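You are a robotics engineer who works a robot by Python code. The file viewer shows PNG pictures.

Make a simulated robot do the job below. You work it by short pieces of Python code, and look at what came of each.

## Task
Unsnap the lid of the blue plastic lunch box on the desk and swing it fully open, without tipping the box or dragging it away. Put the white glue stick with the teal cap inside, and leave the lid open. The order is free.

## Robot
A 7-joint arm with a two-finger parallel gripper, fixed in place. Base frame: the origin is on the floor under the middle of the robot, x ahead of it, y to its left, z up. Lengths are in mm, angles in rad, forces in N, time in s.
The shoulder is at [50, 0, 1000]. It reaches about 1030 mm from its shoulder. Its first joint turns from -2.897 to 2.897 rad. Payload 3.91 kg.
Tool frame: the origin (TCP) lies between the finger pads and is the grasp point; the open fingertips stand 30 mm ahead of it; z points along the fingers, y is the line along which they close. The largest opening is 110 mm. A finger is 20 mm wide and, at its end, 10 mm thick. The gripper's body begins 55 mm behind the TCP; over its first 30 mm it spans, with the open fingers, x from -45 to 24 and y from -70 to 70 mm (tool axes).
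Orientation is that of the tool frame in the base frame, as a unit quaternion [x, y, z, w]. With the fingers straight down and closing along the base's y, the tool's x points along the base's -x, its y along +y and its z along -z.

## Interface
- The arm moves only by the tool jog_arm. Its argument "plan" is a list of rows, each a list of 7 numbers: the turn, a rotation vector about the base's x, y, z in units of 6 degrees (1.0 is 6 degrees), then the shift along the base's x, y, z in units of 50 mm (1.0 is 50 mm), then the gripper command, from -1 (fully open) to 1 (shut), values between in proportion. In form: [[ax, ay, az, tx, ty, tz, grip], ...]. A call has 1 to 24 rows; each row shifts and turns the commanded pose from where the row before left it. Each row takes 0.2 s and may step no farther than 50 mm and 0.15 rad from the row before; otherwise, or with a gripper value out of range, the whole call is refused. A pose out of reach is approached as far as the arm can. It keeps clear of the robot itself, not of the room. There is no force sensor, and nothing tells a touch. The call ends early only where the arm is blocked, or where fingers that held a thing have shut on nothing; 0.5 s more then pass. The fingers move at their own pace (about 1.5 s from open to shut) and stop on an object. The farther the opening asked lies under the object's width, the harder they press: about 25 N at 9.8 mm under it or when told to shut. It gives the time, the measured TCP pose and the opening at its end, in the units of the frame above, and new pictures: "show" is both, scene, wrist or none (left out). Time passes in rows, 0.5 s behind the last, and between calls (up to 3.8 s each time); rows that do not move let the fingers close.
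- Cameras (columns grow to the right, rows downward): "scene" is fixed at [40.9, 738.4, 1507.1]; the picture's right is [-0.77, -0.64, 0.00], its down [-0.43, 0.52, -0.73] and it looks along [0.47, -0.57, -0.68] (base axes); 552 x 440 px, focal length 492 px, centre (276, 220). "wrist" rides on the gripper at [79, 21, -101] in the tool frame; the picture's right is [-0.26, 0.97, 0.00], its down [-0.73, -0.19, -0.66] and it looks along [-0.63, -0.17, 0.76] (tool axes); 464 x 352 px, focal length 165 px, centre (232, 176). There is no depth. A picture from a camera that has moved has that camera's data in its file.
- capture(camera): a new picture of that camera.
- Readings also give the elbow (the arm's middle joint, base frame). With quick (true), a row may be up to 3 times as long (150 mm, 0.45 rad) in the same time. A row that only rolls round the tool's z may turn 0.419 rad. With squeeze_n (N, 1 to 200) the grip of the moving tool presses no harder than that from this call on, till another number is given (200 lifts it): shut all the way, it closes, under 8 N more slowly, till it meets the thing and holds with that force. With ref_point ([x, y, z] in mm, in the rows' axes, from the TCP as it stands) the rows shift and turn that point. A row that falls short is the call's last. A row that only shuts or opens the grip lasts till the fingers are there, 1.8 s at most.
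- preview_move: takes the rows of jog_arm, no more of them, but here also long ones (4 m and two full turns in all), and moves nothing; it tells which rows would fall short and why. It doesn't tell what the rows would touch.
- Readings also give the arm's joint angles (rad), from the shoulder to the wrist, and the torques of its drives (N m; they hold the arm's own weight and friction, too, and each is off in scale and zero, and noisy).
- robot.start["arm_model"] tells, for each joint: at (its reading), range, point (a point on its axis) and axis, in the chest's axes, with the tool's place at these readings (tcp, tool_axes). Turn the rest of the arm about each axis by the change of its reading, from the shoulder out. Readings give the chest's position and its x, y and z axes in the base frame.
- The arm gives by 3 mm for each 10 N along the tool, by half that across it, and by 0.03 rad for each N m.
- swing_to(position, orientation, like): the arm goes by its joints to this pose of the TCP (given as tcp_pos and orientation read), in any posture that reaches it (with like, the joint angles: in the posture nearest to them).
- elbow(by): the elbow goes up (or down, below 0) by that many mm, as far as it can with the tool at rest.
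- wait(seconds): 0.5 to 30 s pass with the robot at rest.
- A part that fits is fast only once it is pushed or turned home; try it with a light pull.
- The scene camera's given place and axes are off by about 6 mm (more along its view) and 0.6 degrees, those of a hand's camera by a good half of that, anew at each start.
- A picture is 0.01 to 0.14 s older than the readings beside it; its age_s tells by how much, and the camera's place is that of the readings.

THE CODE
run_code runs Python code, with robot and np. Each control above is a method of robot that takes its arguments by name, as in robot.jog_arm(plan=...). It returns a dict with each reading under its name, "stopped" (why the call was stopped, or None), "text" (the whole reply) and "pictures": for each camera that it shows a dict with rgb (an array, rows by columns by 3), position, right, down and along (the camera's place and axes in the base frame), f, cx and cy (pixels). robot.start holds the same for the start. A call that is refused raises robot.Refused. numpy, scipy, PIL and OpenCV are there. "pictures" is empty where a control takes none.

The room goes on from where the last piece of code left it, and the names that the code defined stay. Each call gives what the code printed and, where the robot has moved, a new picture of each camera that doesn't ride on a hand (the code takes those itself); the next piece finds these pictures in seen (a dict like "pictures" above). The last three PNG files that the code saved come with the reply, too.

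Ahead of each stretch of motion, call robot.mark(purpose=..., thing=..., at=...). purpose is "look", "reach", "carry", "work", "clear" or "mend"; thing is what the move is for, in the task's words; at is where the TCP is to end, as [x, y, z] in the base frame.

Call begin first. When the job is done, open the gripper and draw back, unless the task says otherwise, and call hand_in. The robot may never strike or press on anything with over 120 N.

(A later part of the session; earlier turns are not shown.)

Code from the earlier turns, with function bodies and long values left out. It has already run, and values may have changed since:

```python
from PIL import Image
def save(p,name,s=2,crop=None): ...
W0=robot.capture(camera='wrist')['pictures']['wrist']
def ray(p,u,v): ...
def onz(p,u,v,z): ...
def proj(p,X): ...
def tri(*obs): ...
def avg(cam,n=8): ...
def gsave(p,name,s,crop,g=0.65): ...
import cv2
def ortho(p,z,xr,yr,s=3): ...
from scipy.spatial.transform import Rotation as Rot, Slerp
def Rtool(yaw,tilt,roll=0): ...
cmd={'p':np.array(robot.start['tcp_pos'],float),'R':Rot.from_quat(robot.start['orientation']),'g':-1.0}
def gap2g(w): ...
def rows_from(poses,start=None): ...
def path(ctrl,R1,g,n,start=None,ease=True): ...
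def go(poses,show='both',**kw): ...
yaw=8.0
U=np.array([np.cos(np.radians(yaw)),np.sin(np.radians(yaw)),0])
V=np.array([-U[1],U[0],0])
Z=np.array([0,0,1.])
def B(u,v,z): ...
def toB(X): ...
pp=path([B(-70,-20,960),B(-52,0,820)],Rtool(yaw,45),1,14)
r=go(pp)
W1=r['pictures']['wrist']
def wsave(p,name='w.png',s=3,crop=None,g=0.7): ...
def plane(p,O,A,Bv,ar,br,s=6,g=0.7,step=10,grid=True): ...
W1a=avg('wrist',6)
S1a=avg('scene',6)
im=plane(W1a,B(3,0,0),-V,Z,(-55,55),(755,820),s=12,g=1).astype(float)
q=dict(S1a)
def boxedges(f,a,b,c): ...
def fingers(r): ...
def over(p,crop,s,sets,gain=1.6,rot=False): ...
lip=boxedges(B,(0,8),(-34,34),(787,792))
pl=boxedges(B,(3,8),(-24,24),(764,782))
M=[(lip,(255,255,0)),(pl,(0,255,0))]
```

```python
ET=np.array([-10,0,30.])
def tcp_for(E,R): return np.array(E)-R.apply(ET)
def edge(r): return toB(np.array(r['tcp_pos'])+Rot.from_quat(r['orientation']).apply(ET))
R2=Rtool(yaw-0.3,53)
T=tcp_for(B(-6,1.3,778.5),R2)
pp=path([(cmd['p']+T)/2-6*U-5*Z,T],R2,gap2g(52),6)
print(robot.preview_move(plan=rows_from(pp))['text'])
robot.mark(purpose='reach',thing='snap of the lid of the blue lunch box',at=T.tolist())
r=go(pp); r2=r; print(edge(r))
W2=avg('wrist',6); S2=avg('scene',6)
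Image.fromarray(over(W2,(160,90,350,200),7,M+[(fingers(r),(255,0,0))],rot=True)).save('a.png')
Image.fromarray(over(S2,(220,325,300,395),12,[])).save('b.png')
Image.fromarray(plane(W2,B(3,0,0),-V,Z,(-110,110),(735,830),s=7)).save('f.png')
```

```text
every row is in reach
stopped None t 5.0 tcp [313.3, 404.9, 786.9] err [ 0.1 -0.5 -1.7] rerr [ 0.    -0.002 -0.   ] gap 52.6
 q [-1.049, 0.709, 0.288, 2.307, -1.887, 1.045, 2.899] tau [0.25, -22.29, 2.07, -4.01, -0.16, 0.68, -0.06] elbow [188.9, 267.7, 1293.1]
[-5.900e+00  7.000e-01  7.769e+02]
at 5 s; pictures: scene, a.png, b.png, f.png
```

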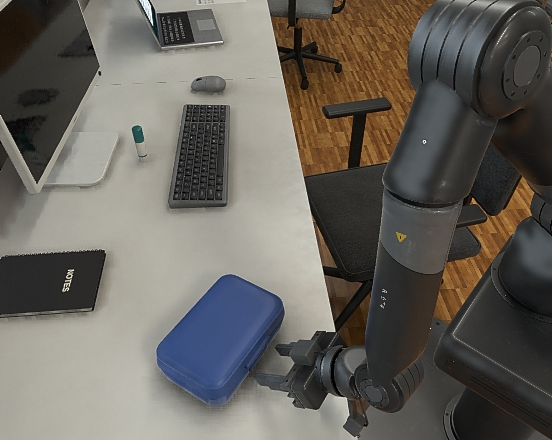

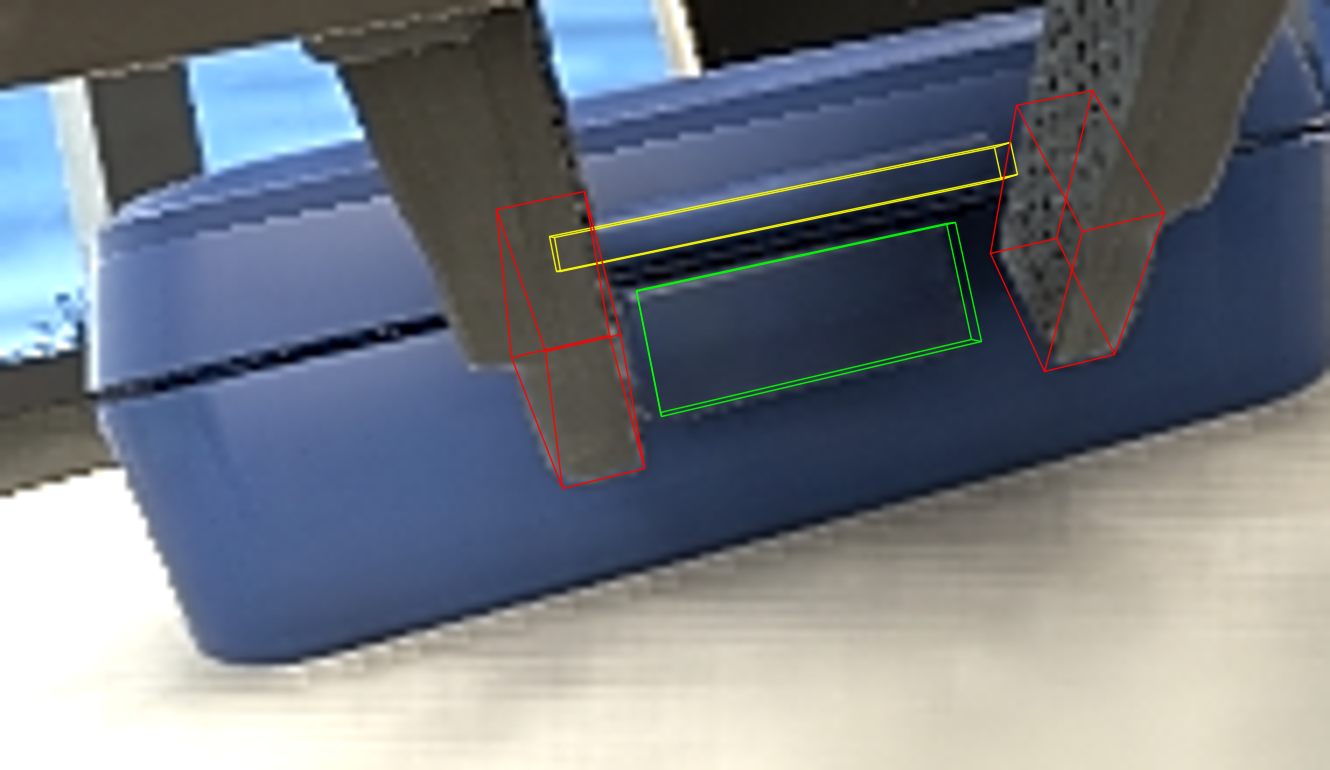

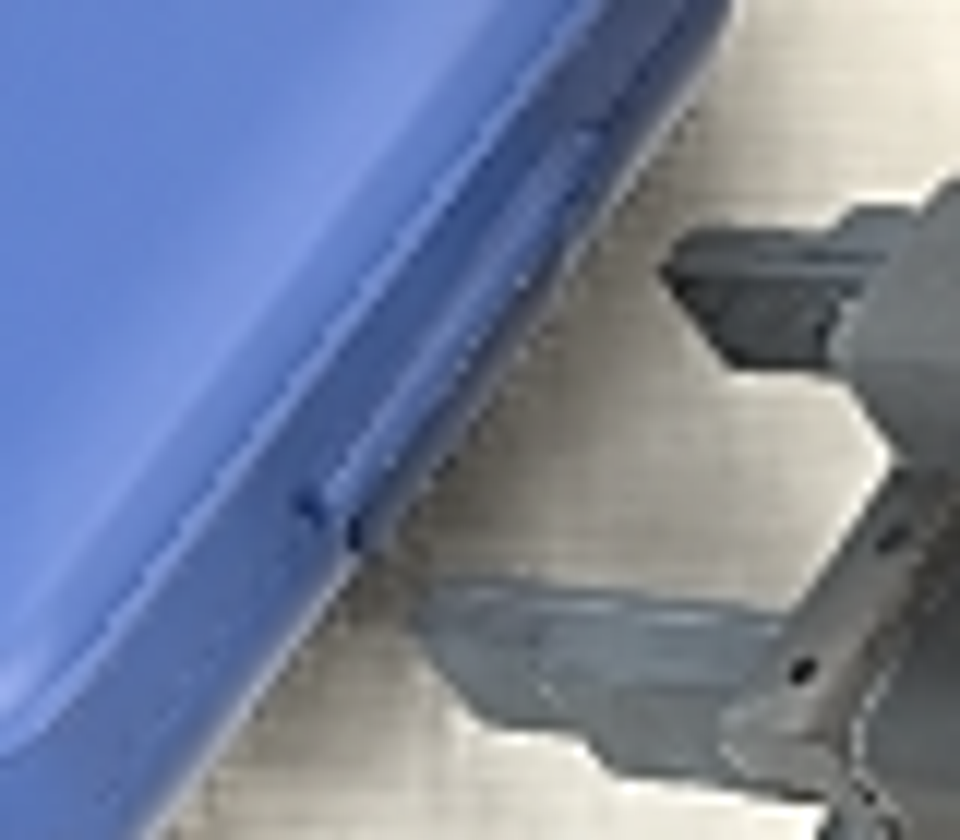

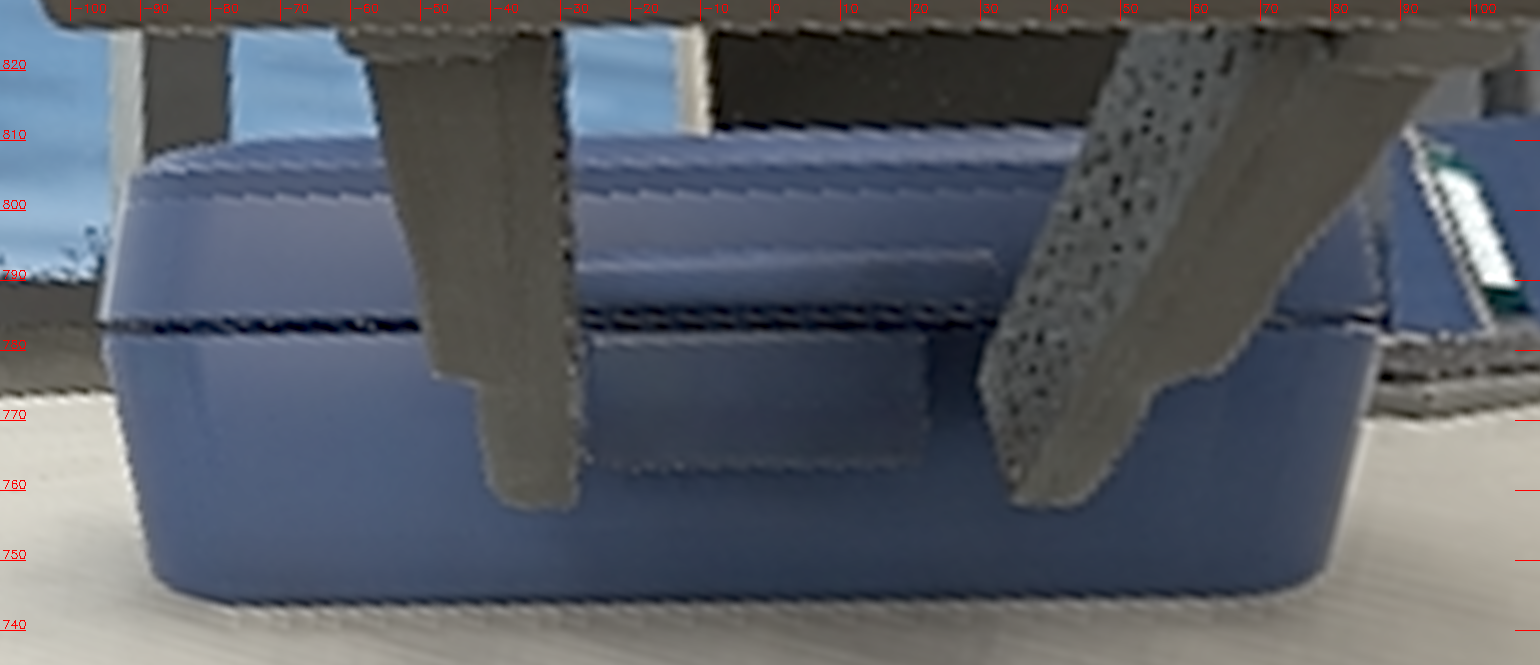

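```python
np.set_printoptions(suppress=True)
f=lambda x,y,z: toB(onz(S2,220+x/12,325+y/12,z))
print('finger L inner',f(452,585,777),'L outer',f(412,622,777),'R inner',f(660,272,777),'R outer',f(690,232,777))
print('R low inner',f(735,366,761),'L low outer',f(490,722,761))
print('lip top front',f(345,500,792),f(607,150,792),'lip root',f(305,495,793),f(585,128,793),'lip bottom',f(325,528,786))
print('plate',f(358,520,781),f(362,548,763.5),f(522,283,781))
print('base bottom',f(135,838,745),f(335,578,745),f(700,100,745))
print(toB(W2['position']),toB(W1a['position']),toB(S2['position']),toB(W0['position']))
im=plane(S2,B(0,0,787),-V,U,(-60,60),(-35,35),s=12,g=1).astype(float)
Image.fromarray(((im-10)*1.9).clip(0,255).astype(np.uint8)).save('f.png')
im=plane(W0,B(0,0,787),-V,U,(-60,60),(-35,35),s=12,g=1).astype(float)
Image.fromarray(((im-10)*1.9).clip(0,255).astype(np.uint8)).save('f2.png')
im=plane(W2,B(3,0,0),-V,Z,(-55,55),(750,815),s=12,g=1).astype(float)
Image.fromarray(((im-5)*2.3).clip(0,255).astype(np.uint8)).save('f3.png')
```

```text
finger L inner [-12.8  26.9 777. ] L outer [-11.2  34.3 777. ] R inner [-11.  -29.7 777. ] R outer [-11.2 -37.6 777. ]
R low inner [-22.9 -30.9 761. ] L low outer [-23.1  33.9 761. ]
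lip top front [  1.4  30.9 792. ] [  0.8 -34.5 792. ] lip root [  6.1  33.6 793. ] [  5.  -35.4 793. ] lip bottom [  3.5  33.  786. ]
plate [  2.2  27.3 781. ] [  5.6  22.4 763.5] [  3.3 -15.8 781. ]
base bottom [ 14.1  66.8 745. ] [ 12.8  19.7 745. ] [ 10.5 -76.1 745. ]
[-164.    22.7  784.9] [-179.7   18.7  834.2] [-259.3  369.1 1507.1] [ -71.1 -244.9 1208.6]
at 5 s; pictures: f.png, f2.png, f3.png
```

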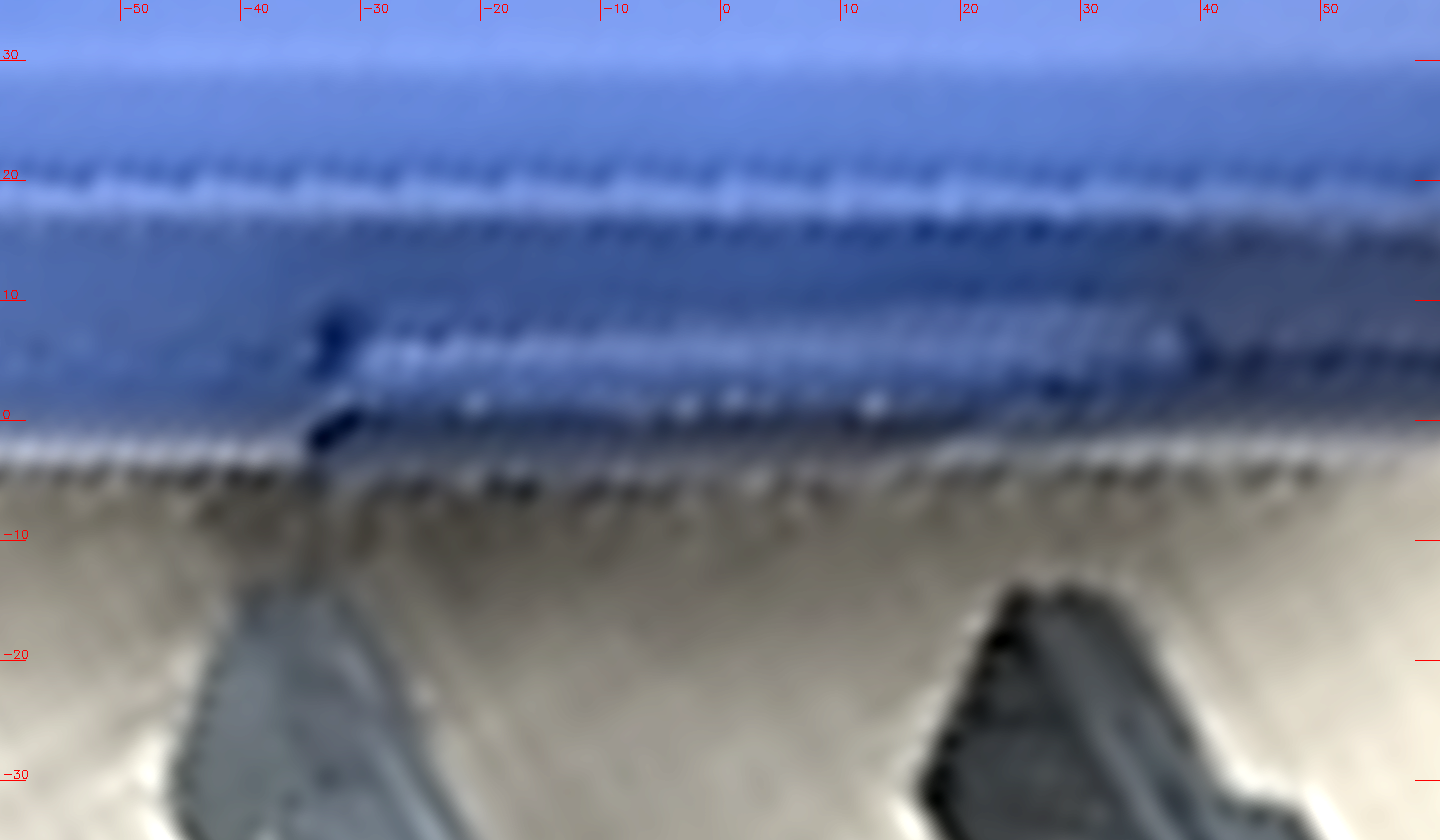

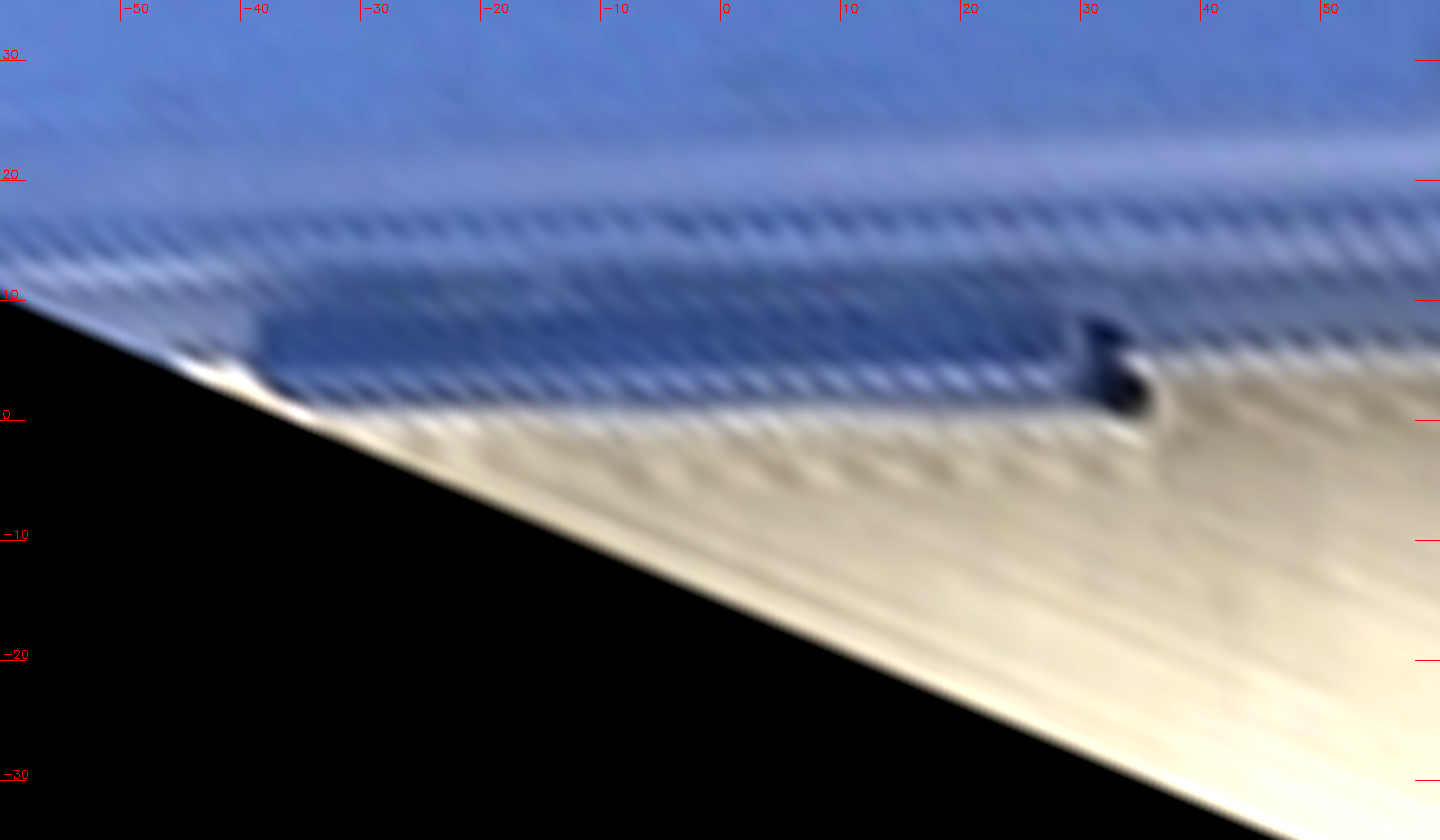

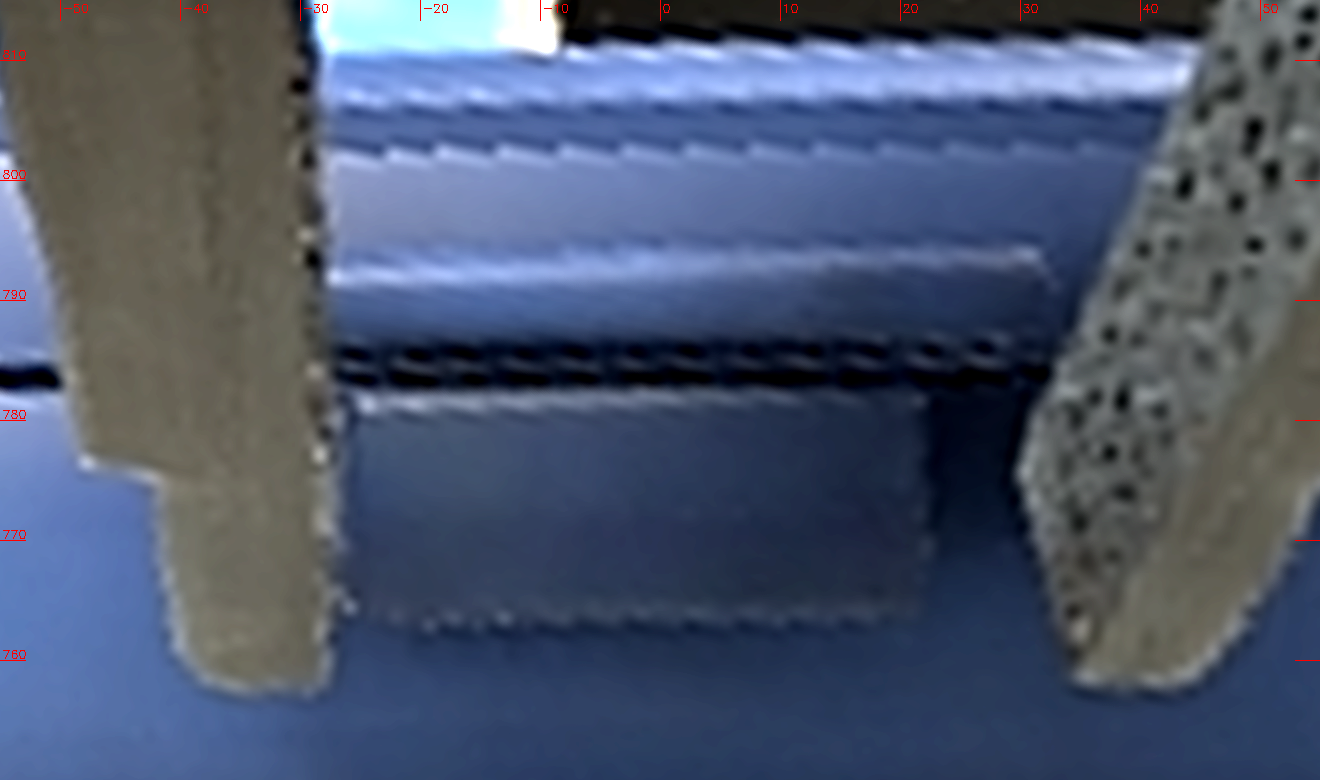

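```python
def EP(u,v,z,tilt=53,gap=None,yw=None,roll=0):
    R=Rtool(yaw-0.3 if yw is None else yw,tilt,roll); return (tcp_for(B(u,v,z),R),R,cmd['g'] if gap is None else gap2g(gap))
def views(n=4):
    global W,S
    W=avg('wrist',n); S=avg('scene',n)
    Image.fromarray(over(S,(220,325,300,395),12,[])).save('b.png')
    Image.fromarray(plane(W,B(8,0,0),-V,Z,(-110,110),(735,830),s=7)).save('f.png')
pp=[EP(-2,2.2,779),EP(4,2.4,779.5),EP(8.5,2.4,780.2),EP(10.2,2.4,781.5)]
robot.mark(purpose='reach',thing='lip of the lid of the blue lunch box',at=pp[-1][0].tolist())
r=go(pp); print(edge(r)); views(); W3,S3,r3=W,S,r
```

```text
stopped None t 6.1 tcp [329.6, 407.5, 789.8] err [ 0.5 -1.3 -1.8] rerr [ 0.  0. -0.] gap 52.6
 q [-1.025, 0.703, 0.276, 2.288, -1.901, 1.023, 2.871] tau [-0.04, -22.41, 1.61, -4.1, -0.15, 0.6, -0.13] elbow [199.0, 263.4, 1297.3]
[ 10.6   1.1 779.7]
at 6 s; pictures: scene, b.png, f.png
```

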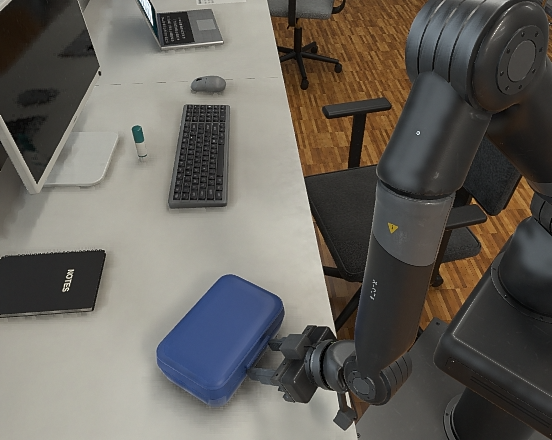

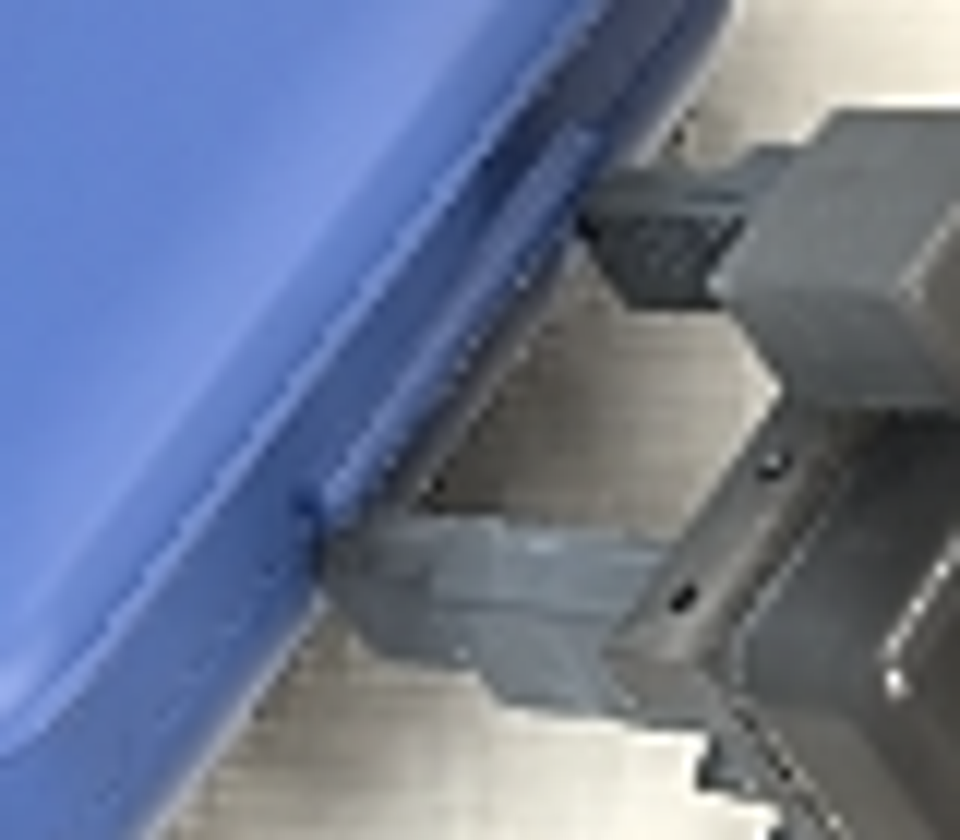

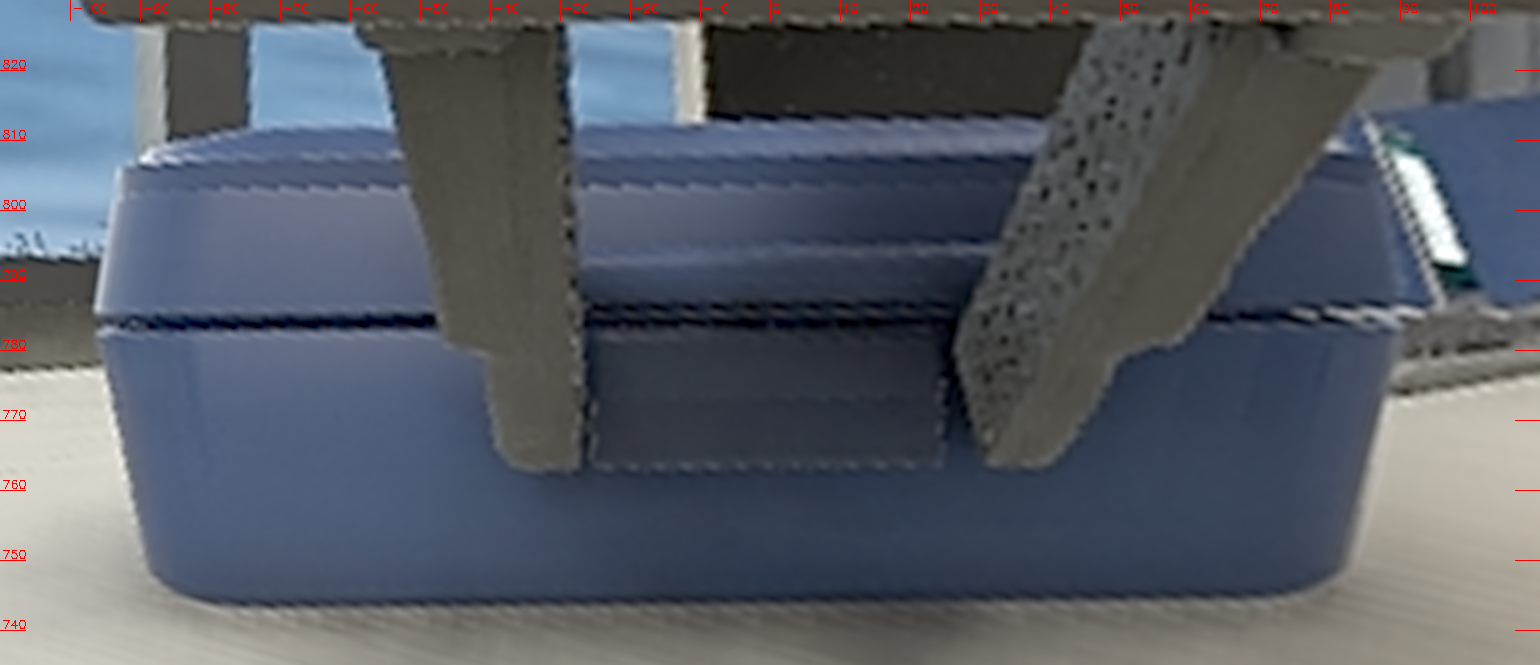

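```python
pp=[EP(10.6,2.4,784),EP(11,2.4,786.5),EP(11.3,2.4,789),EP(11.6,2.4,791.5),EP(11.9,2.4,794)]
robot.mark(purpose='work',thing='unsnap the lid of the blue lunch box',at=pp[-1][0].tolist())
r=go(pp); print(edge(r)); views(); W4,S4,r4=W,S,r
```

```text
stopped None t 7.4 tcp [330.0, 408.2, 803.6] err [-0.7 -0.8 -0.5] rerr [-0.002  0.002 -0.001] gap 52.6
 q [-1.018, 0.67, 0.281, 2.292, -1.881, 1.009, 2.838] tau [0.14, -21.89, 1.78, -4.6, -0.16, 0.71, -0.13] elbow [195.4, 250.2, 1302.6]
[ 11.    1.7 793.5]
at 7 s; pictures: scene, b.png, f.png
```

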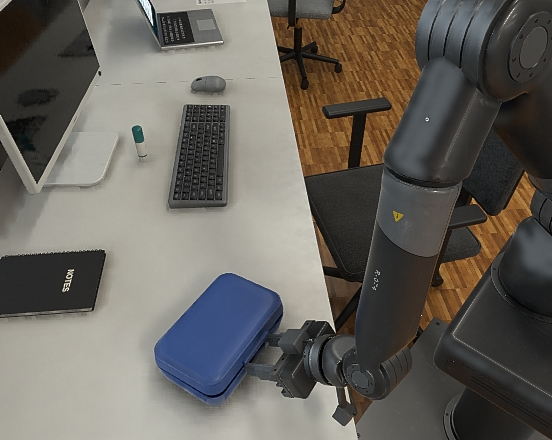

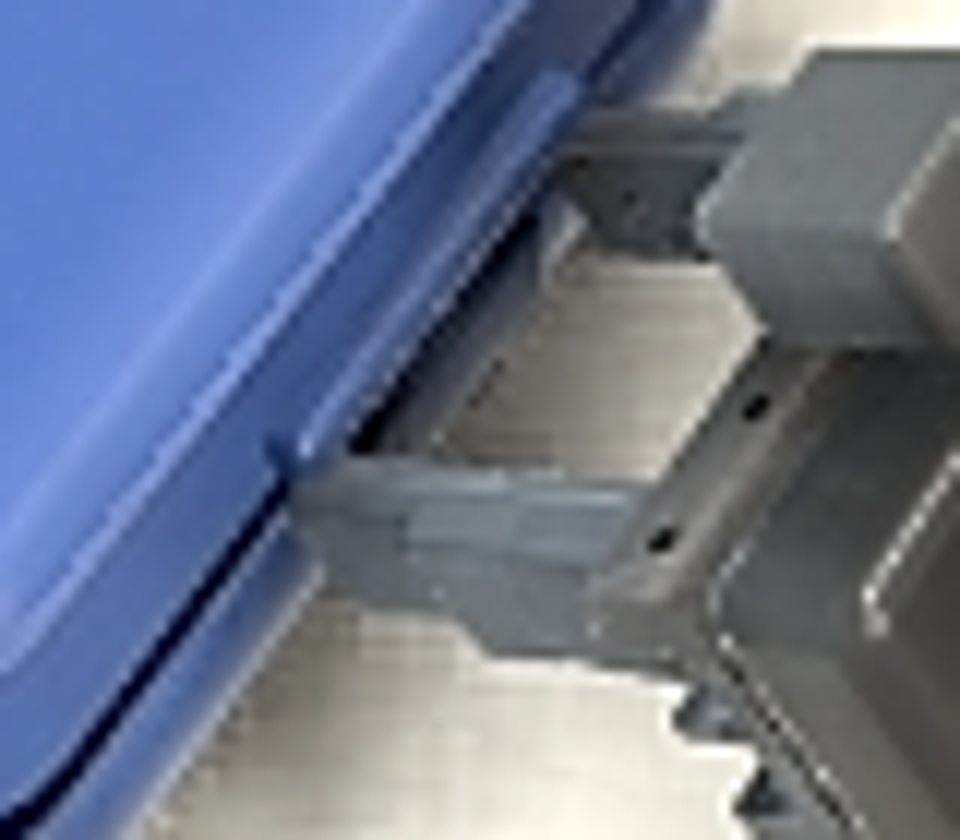

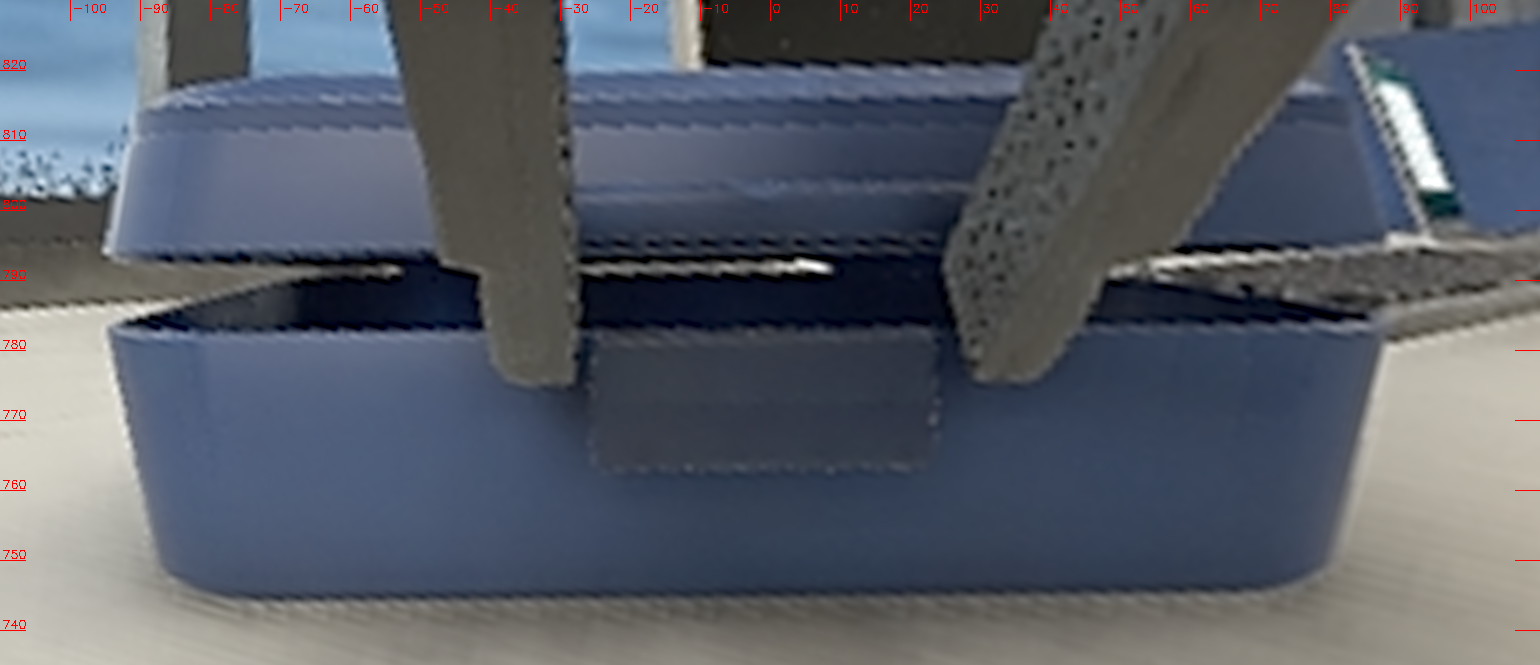

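```python
a=plane(S3,B(0,0,784),-V,U,(-130,130),(-20,190),s=3,g=0.6,step=20);b=plane(S4,B(0,0,784),-V,U,(-130,130),(-20,190),s=3,g=0.6,step=20)
Image.fromarray(np.hstack([a,b])).save('o.png')
def blue(im): im=np.asarray(im,float); return (im[...,2]-im[...,0])/(im.sum(-1)+30)
for nm,P in (('S3',S3),('S4',S4)):
    im=plane(P,B(0,0,745),-V,U,(-80,-60),(-10,40),s=4,g=1,grid=False); pr=blue(im).mean(1)[::-1]
    print(nm,'front bottom',-10+np.argmax(pr>0.06)/4)
    im=plane(P,B(0,0,808),-V,U,(-40,40),(120,180),s=4,g=1,grid=False); pr=blue(im).mean(1)[::-1]
    print(nm,'back top',120+np.argmax(pr<0.06)/4)
im=plane(W0,B(0,0,808),-V,U,(-40,40),(120,180),s=4,g=1,grid=False); pr=blue(im).mean(1)[::-1]
print('W0 back top',120+np.argmax(pr<0.06)/4)
for P in (W1a,W2,W3,W4):
    im=plane(P,B(18,0,0),-V,Z,(-15,15),(730,760),s=4,g=1,grid=False); pr=blue(im).mean(1)[::-1]
    print(toB(P['position']),730+np.argmax(pr>0.05)/4)
```

```text
S3 front bottom 13.25
S3 back top 144.5
S4 front bottom 16.25
S4 back top 149.0
W0 back top 141.5
[-179.7   18.7  834.2] 739.75
[-164.    22.7  784.9] 740.25
[-147.7   23.   788.9] 741.0
[-145.4   23.7  800.9] 741.0
at 7 s; pictures: o.png
```

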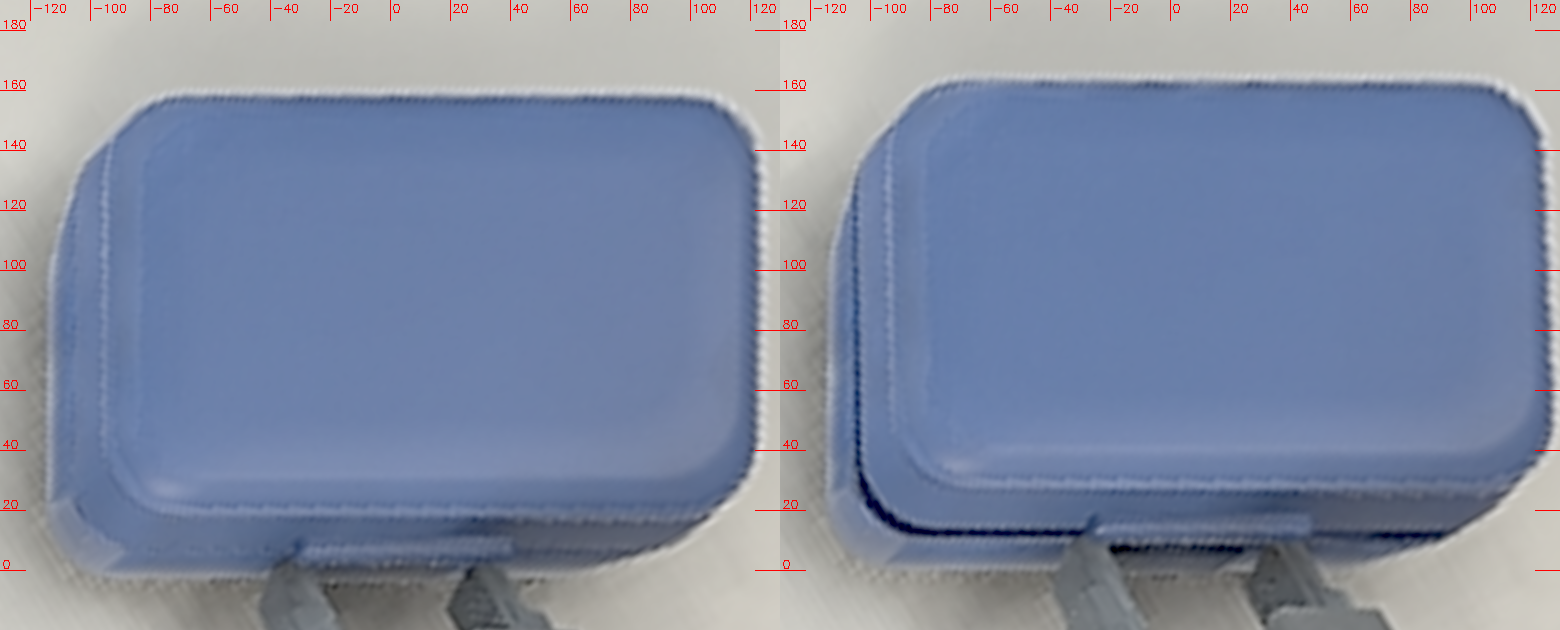

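```python
HU,HZ=160.,784.
def AP(phi,rad,tilt=53,v=2.4,**k):
    a=np.radians(phi); return EP(HU-rad*np.cos(a),v,HZ+rad*np.sin(a),tilt,**k)
def polar(e): return round(float(np.degrees(np.arctan2(e[2]-HZ,HU-e[0]))),1),round(float(np.hypot(e[2]-HZ,HU-e[0])),1)
pp=[AP(5.5,147),AP(8,145.5),AP(11,144.5),AP(15,143.5),AP(19,142.7),AP(23,142),AP(27,141.3),AP(30.5,140.6),AP(33,140)]
robot.mark(purpose='work',thing='swing the lid of the blue lunch box open',at=pp[-1][0].tolist())
r=go(pp); print(edge(r),polar(edge(r)))
def views(n=4):
    global W,S
    W=avg('wrist',n); S=avg('scene',n)
    Image.fromarray(over(S,(60,200,330,430),4,[],1.4)).save('b.png')
    Image.fromarray(over(W,(100,0,400,230),4,[],1.5,rot=True)).save('f.png')
views(); W5,S5,r5=W,S,r
```

```text
stopped None t 9.6 tcp [360.4, 411.4, 870.2] err [-0.7 -1.9 -0.1] rerr [-0.002  0.002 -0.001] gap 52.7
 q [-0.976, 0.508, 0.258, 2.272, -1.791, 0.906, 2.642] tau [0.01, -20.26, 1.05, -5.7, -0.32, 0.73, -0.05] elbow [177.7, 203.0, 1348.4]
[ 41.6   0.6 860.1] (32.7, 140.7)
at 10 s; pictures: scene, b.png, f.png
```

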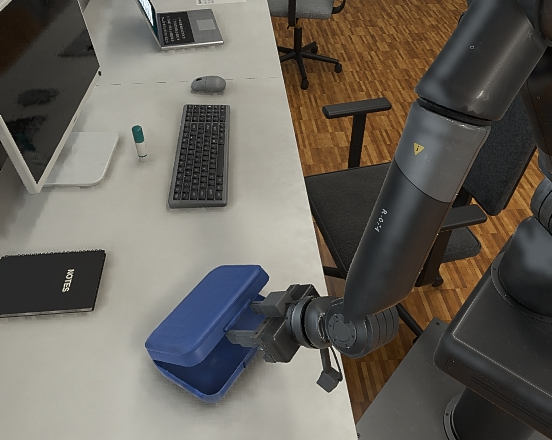

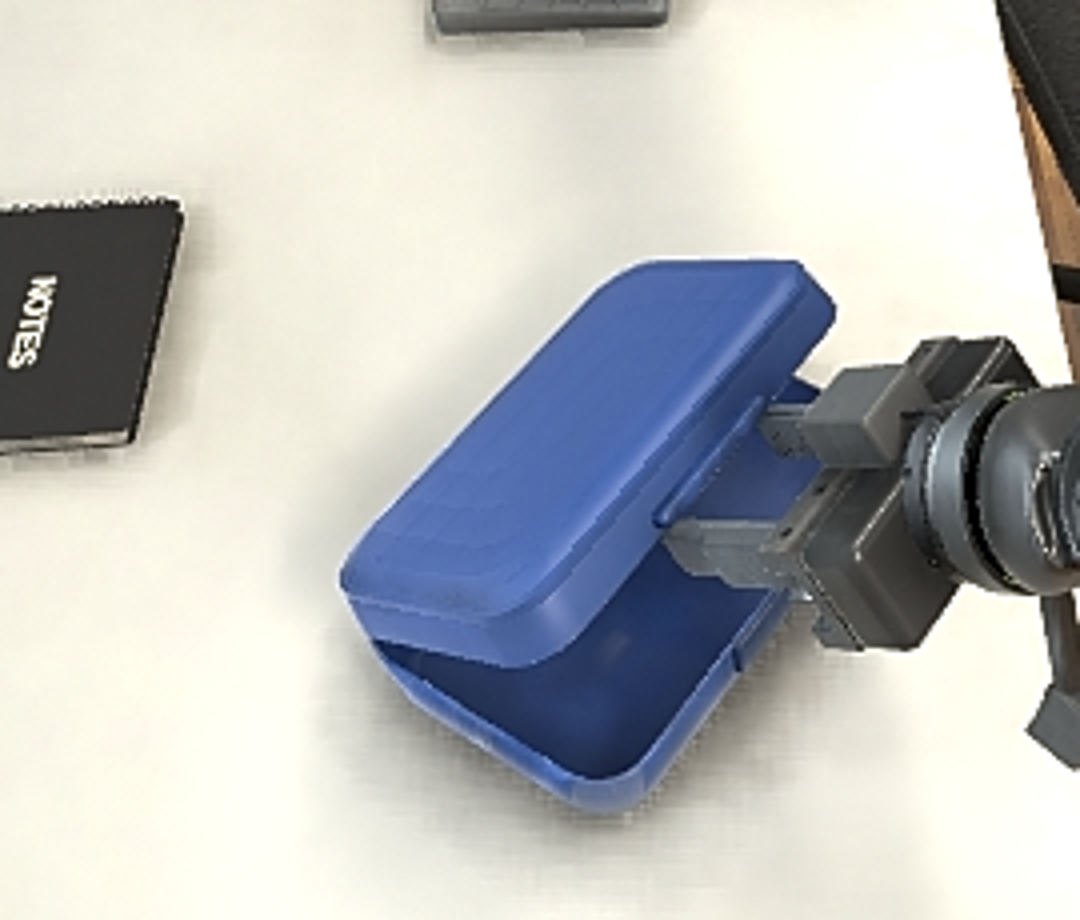

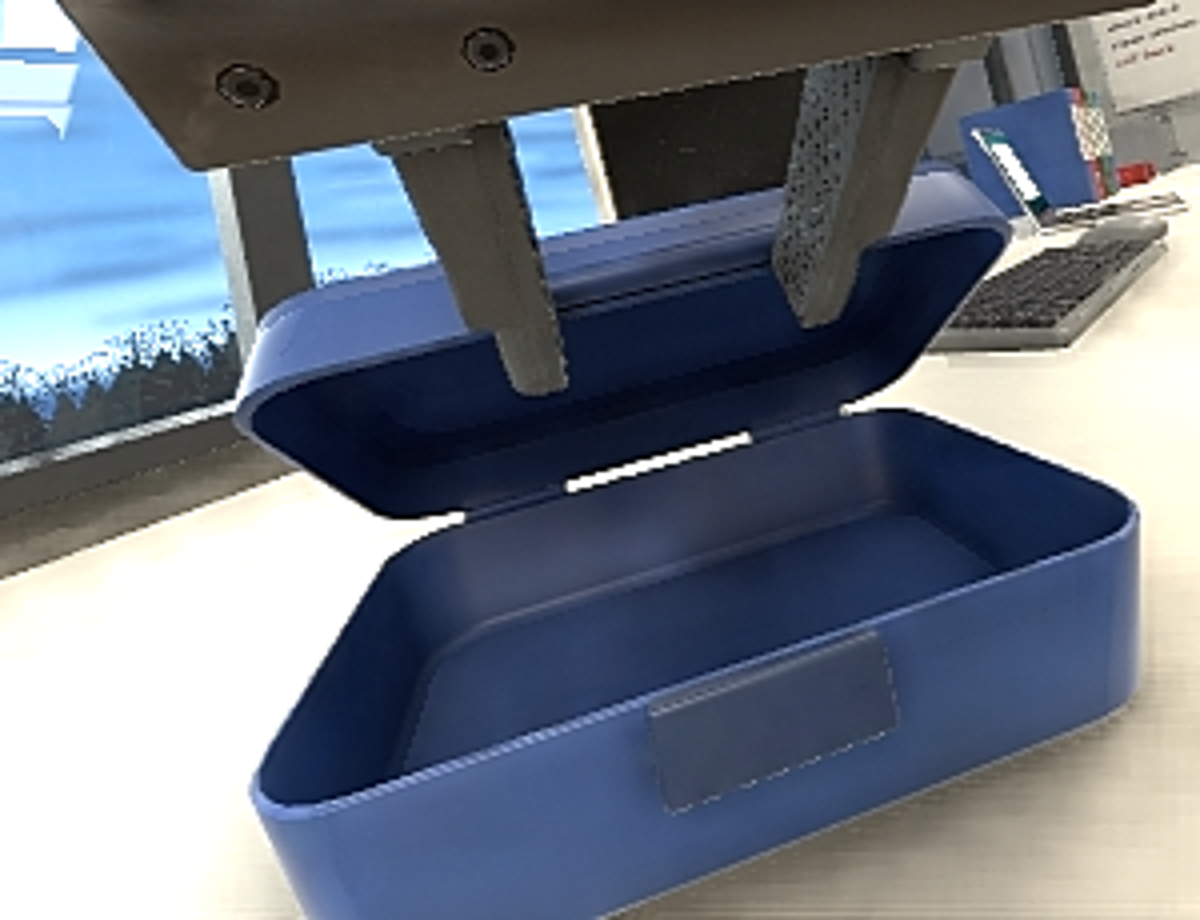

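```python
for nm,P in (('S4',S4),('S5',S5)):
    im=plane(P,B(0,0,745),-V,U,(-80,-60),(-10,40),s=4,g=1,grid=False); pr=blue(im).mean(1)[::-1]
    print(nm,'front bottom',-10+np.argmax(pr>0.06)/4)
SOFF=4.8*U+2.2*V
def cs(P): q=dict(P); q['position']=P['position']+SOFF; return q
a=plane(cs(S5),B(0,0,783),-V,U,(-130,130),(-20,190),s=3,g=0.6,step=20);b=plane(W5,B(0,0,783),-V,U,(-130,130),(-20,190),s=3,g=0.6,step=20)
Image.fromarray(np.hstack([a,b])).save('o.png')
def rrect(u0,u1,L,r=27):
    P=[]
    for (cu,cv,a0) in ((u1-r,L-r,0),(u0+r,L-r,90),(u0+r,-L+r,180),(u1-r,-L+r,270)):
        for a in np.radians(np.linspace(a0,a0+90,7)): P.append((cu+r*np.cos(a),cv+r*np.sin(a)))
    return P+[P[0]]
def model(uf,v0,th,dy=0,D=143,L=107,ho=3):
    c,s=np.cos(np.radians(dy)),np.sin(np.radians(dy))
    def Bb(u,v,z): u-=D/2; return B(uf+D/2+c*u-s*v,v0+s*u+c*v,z)
    t=np.radians(th)
    def Ld(u,v,z):
        a=D+ho-u;h=z-784; return Bb(D+ho-a*np.cos(t)+h*np.sin(t),v,784+a*np.sin(t)+h*np.cos(t))
    P=rrect(0,D,L)
    return [([(Bb(*a,783),Bb(*b,783)) for a,b in zip(P[:-1],P[1:])]+boxedges(Bb,(-3,0),(-25,25),(763,782)),(0,255,0)),([(Ld(*a,785),Ld(*b,785)) for a,b in zip(P[:-1],P[1:])]+boxedges(Ld,(-5.5,0),(-34,34),(786,793)),(255,255,0))]
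def show(m,r):
    Image.fromarray(over(cs(S),(60,200,330,430),4,m+[(fingers(r),(255,0,0))],1.4)).save('b.png')
    Image.fromarray(over(W,(100,0,400,230),4,m+[(fingers(r),(255,0,0))],1.5,rot=True)).save('f.png')
show(model(20,1,33),r)
```

```text
S4 front bottom 16.25
S5 front bottom 24.0
at 10 s; pictures: o.png, b.png, f.png
```

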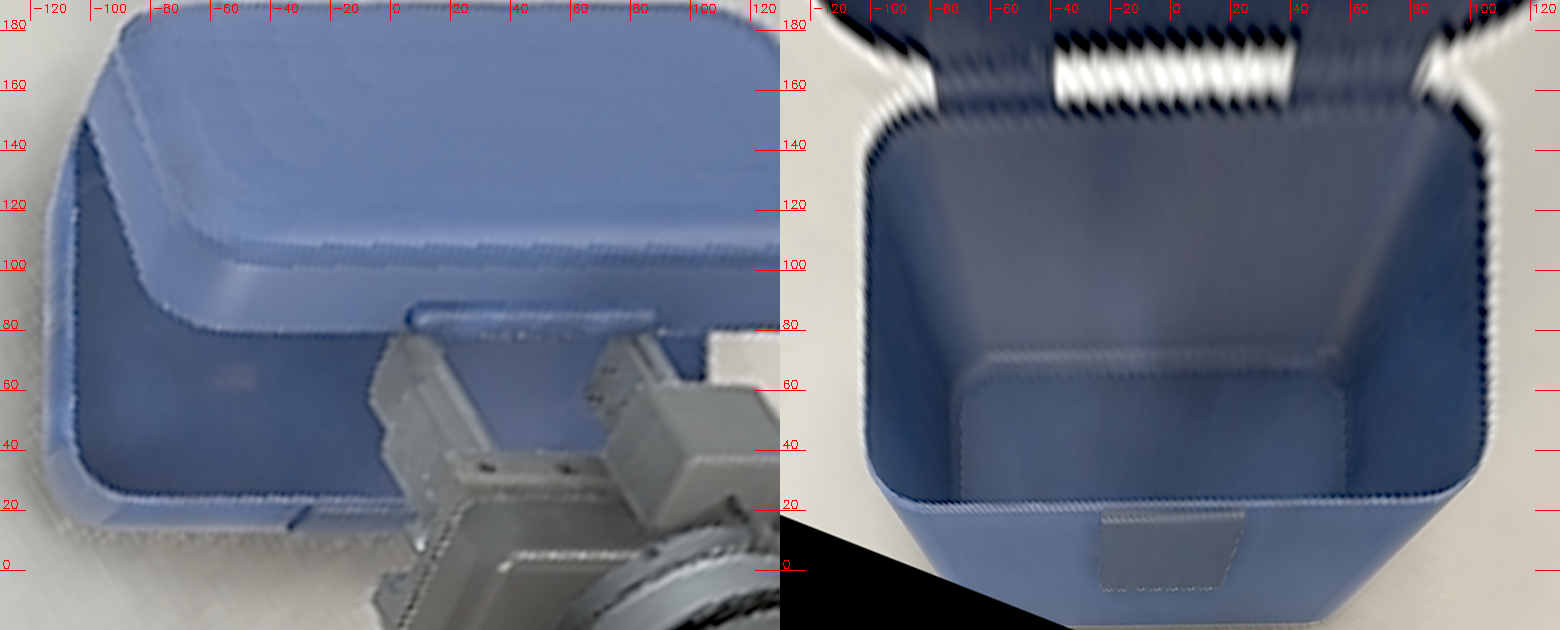

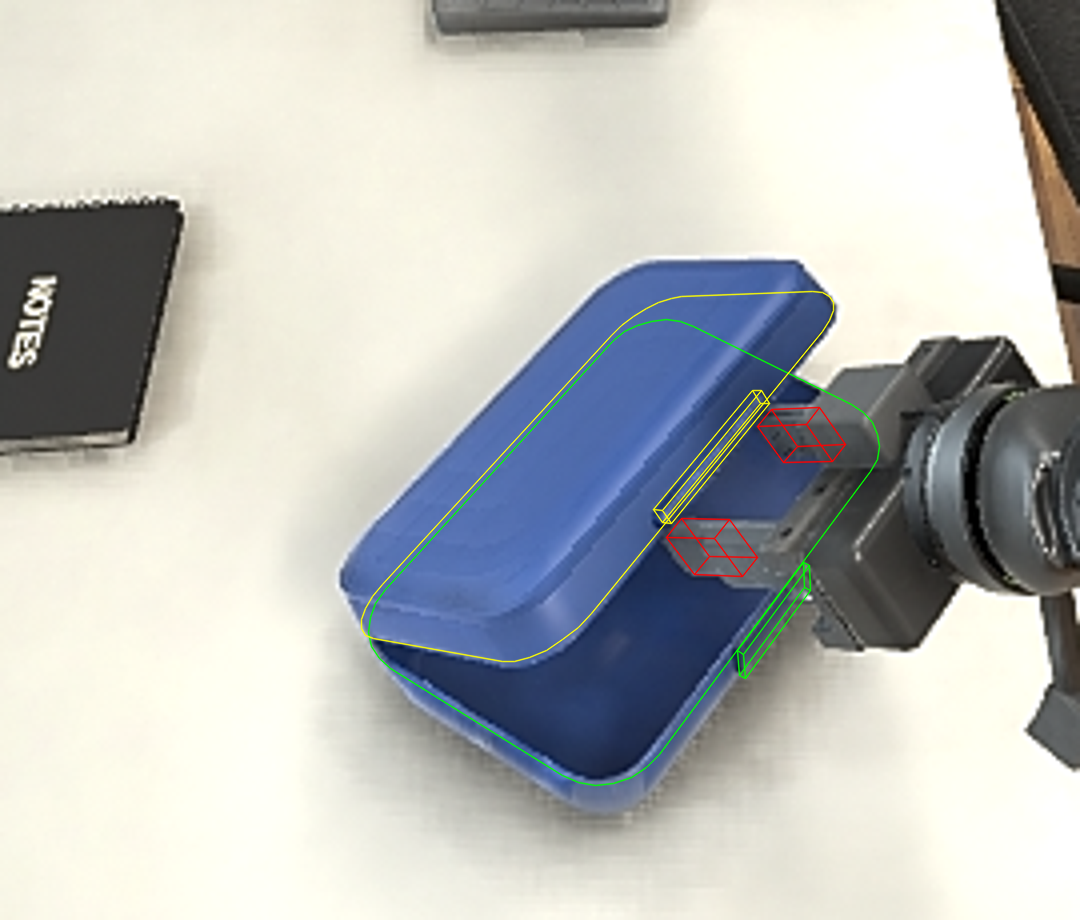

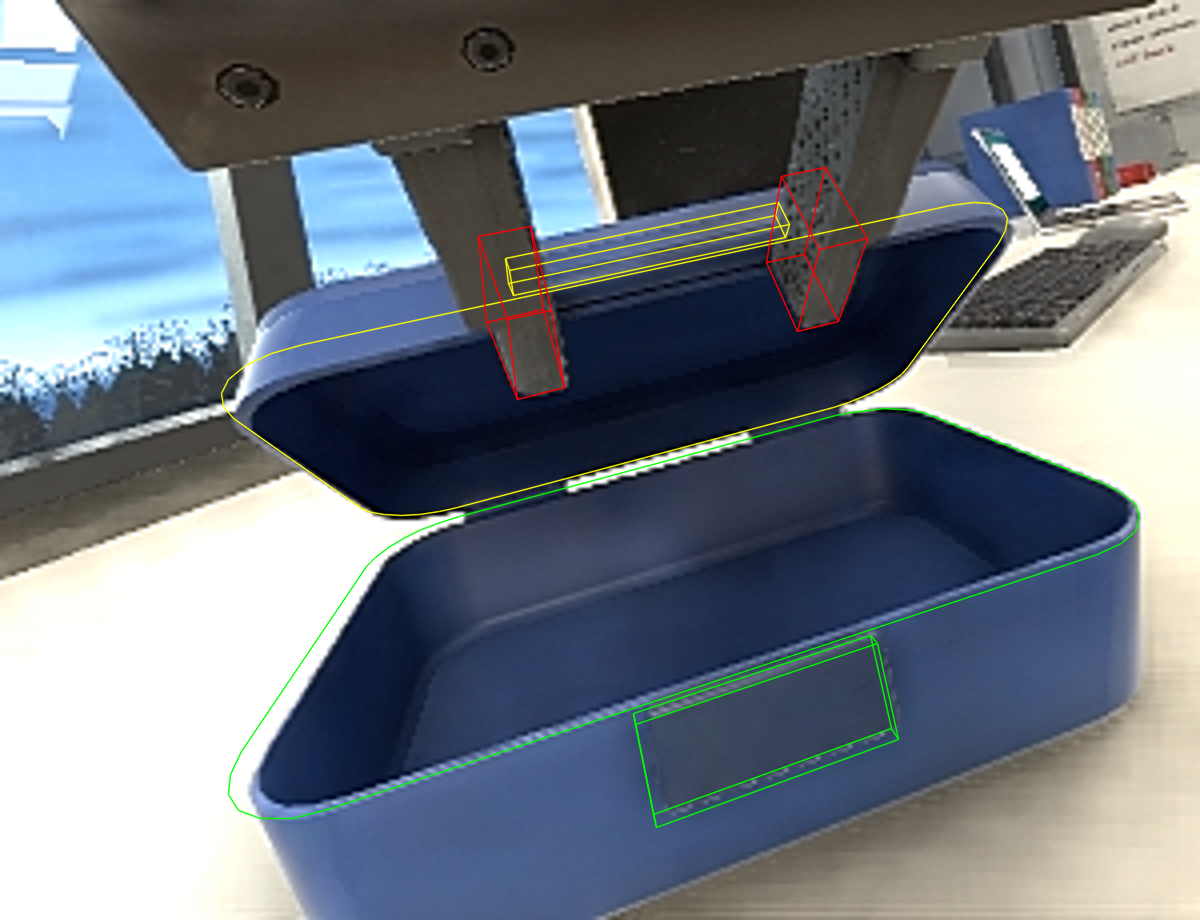

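```python
HU=162.
print(polar(toB(cmd['p']+cmd['R'].apply(ET))))
pp=[AP(31.5,141.4),AP(30.6,141)]
robot.mark(purpose='work',thing='hook the fingertips under the rim of the lunch box lid',at=pp[-1][0].tolist())
r=go(pp); print(edge(r),polar(edge(r)))
views(); W6,S6,r6=W,S,r
d=np.abs(S6['rgb']-S5['rgb']).mean(-1)[230:420,120:330]
Image.fromarray((d*6).clip(0,255).astype(np.uint8)).resize((840,760)).save('d.png')
```

```text
(32.5, 141.6)
stopped None t 10.2 tcp [359.2, 412.5, 865.2] err [ 0.  -0.5 -0.6] rerr [0.001 0.    0.003] gap 52.4
 q [-0.979, 0.517, 0.26, 2.274, -1.796, 0.913, 2.655] tau [-0.68, -20.1, 1.76, -5.74, -0.36, 0.71, -0.08] elbow [176.1, 203.3, 1343.8]
[ 40.6   2.  855.1] (30.4, 140.7)
at 10 s; pictures: scene, b.png, f.png, d.png
```

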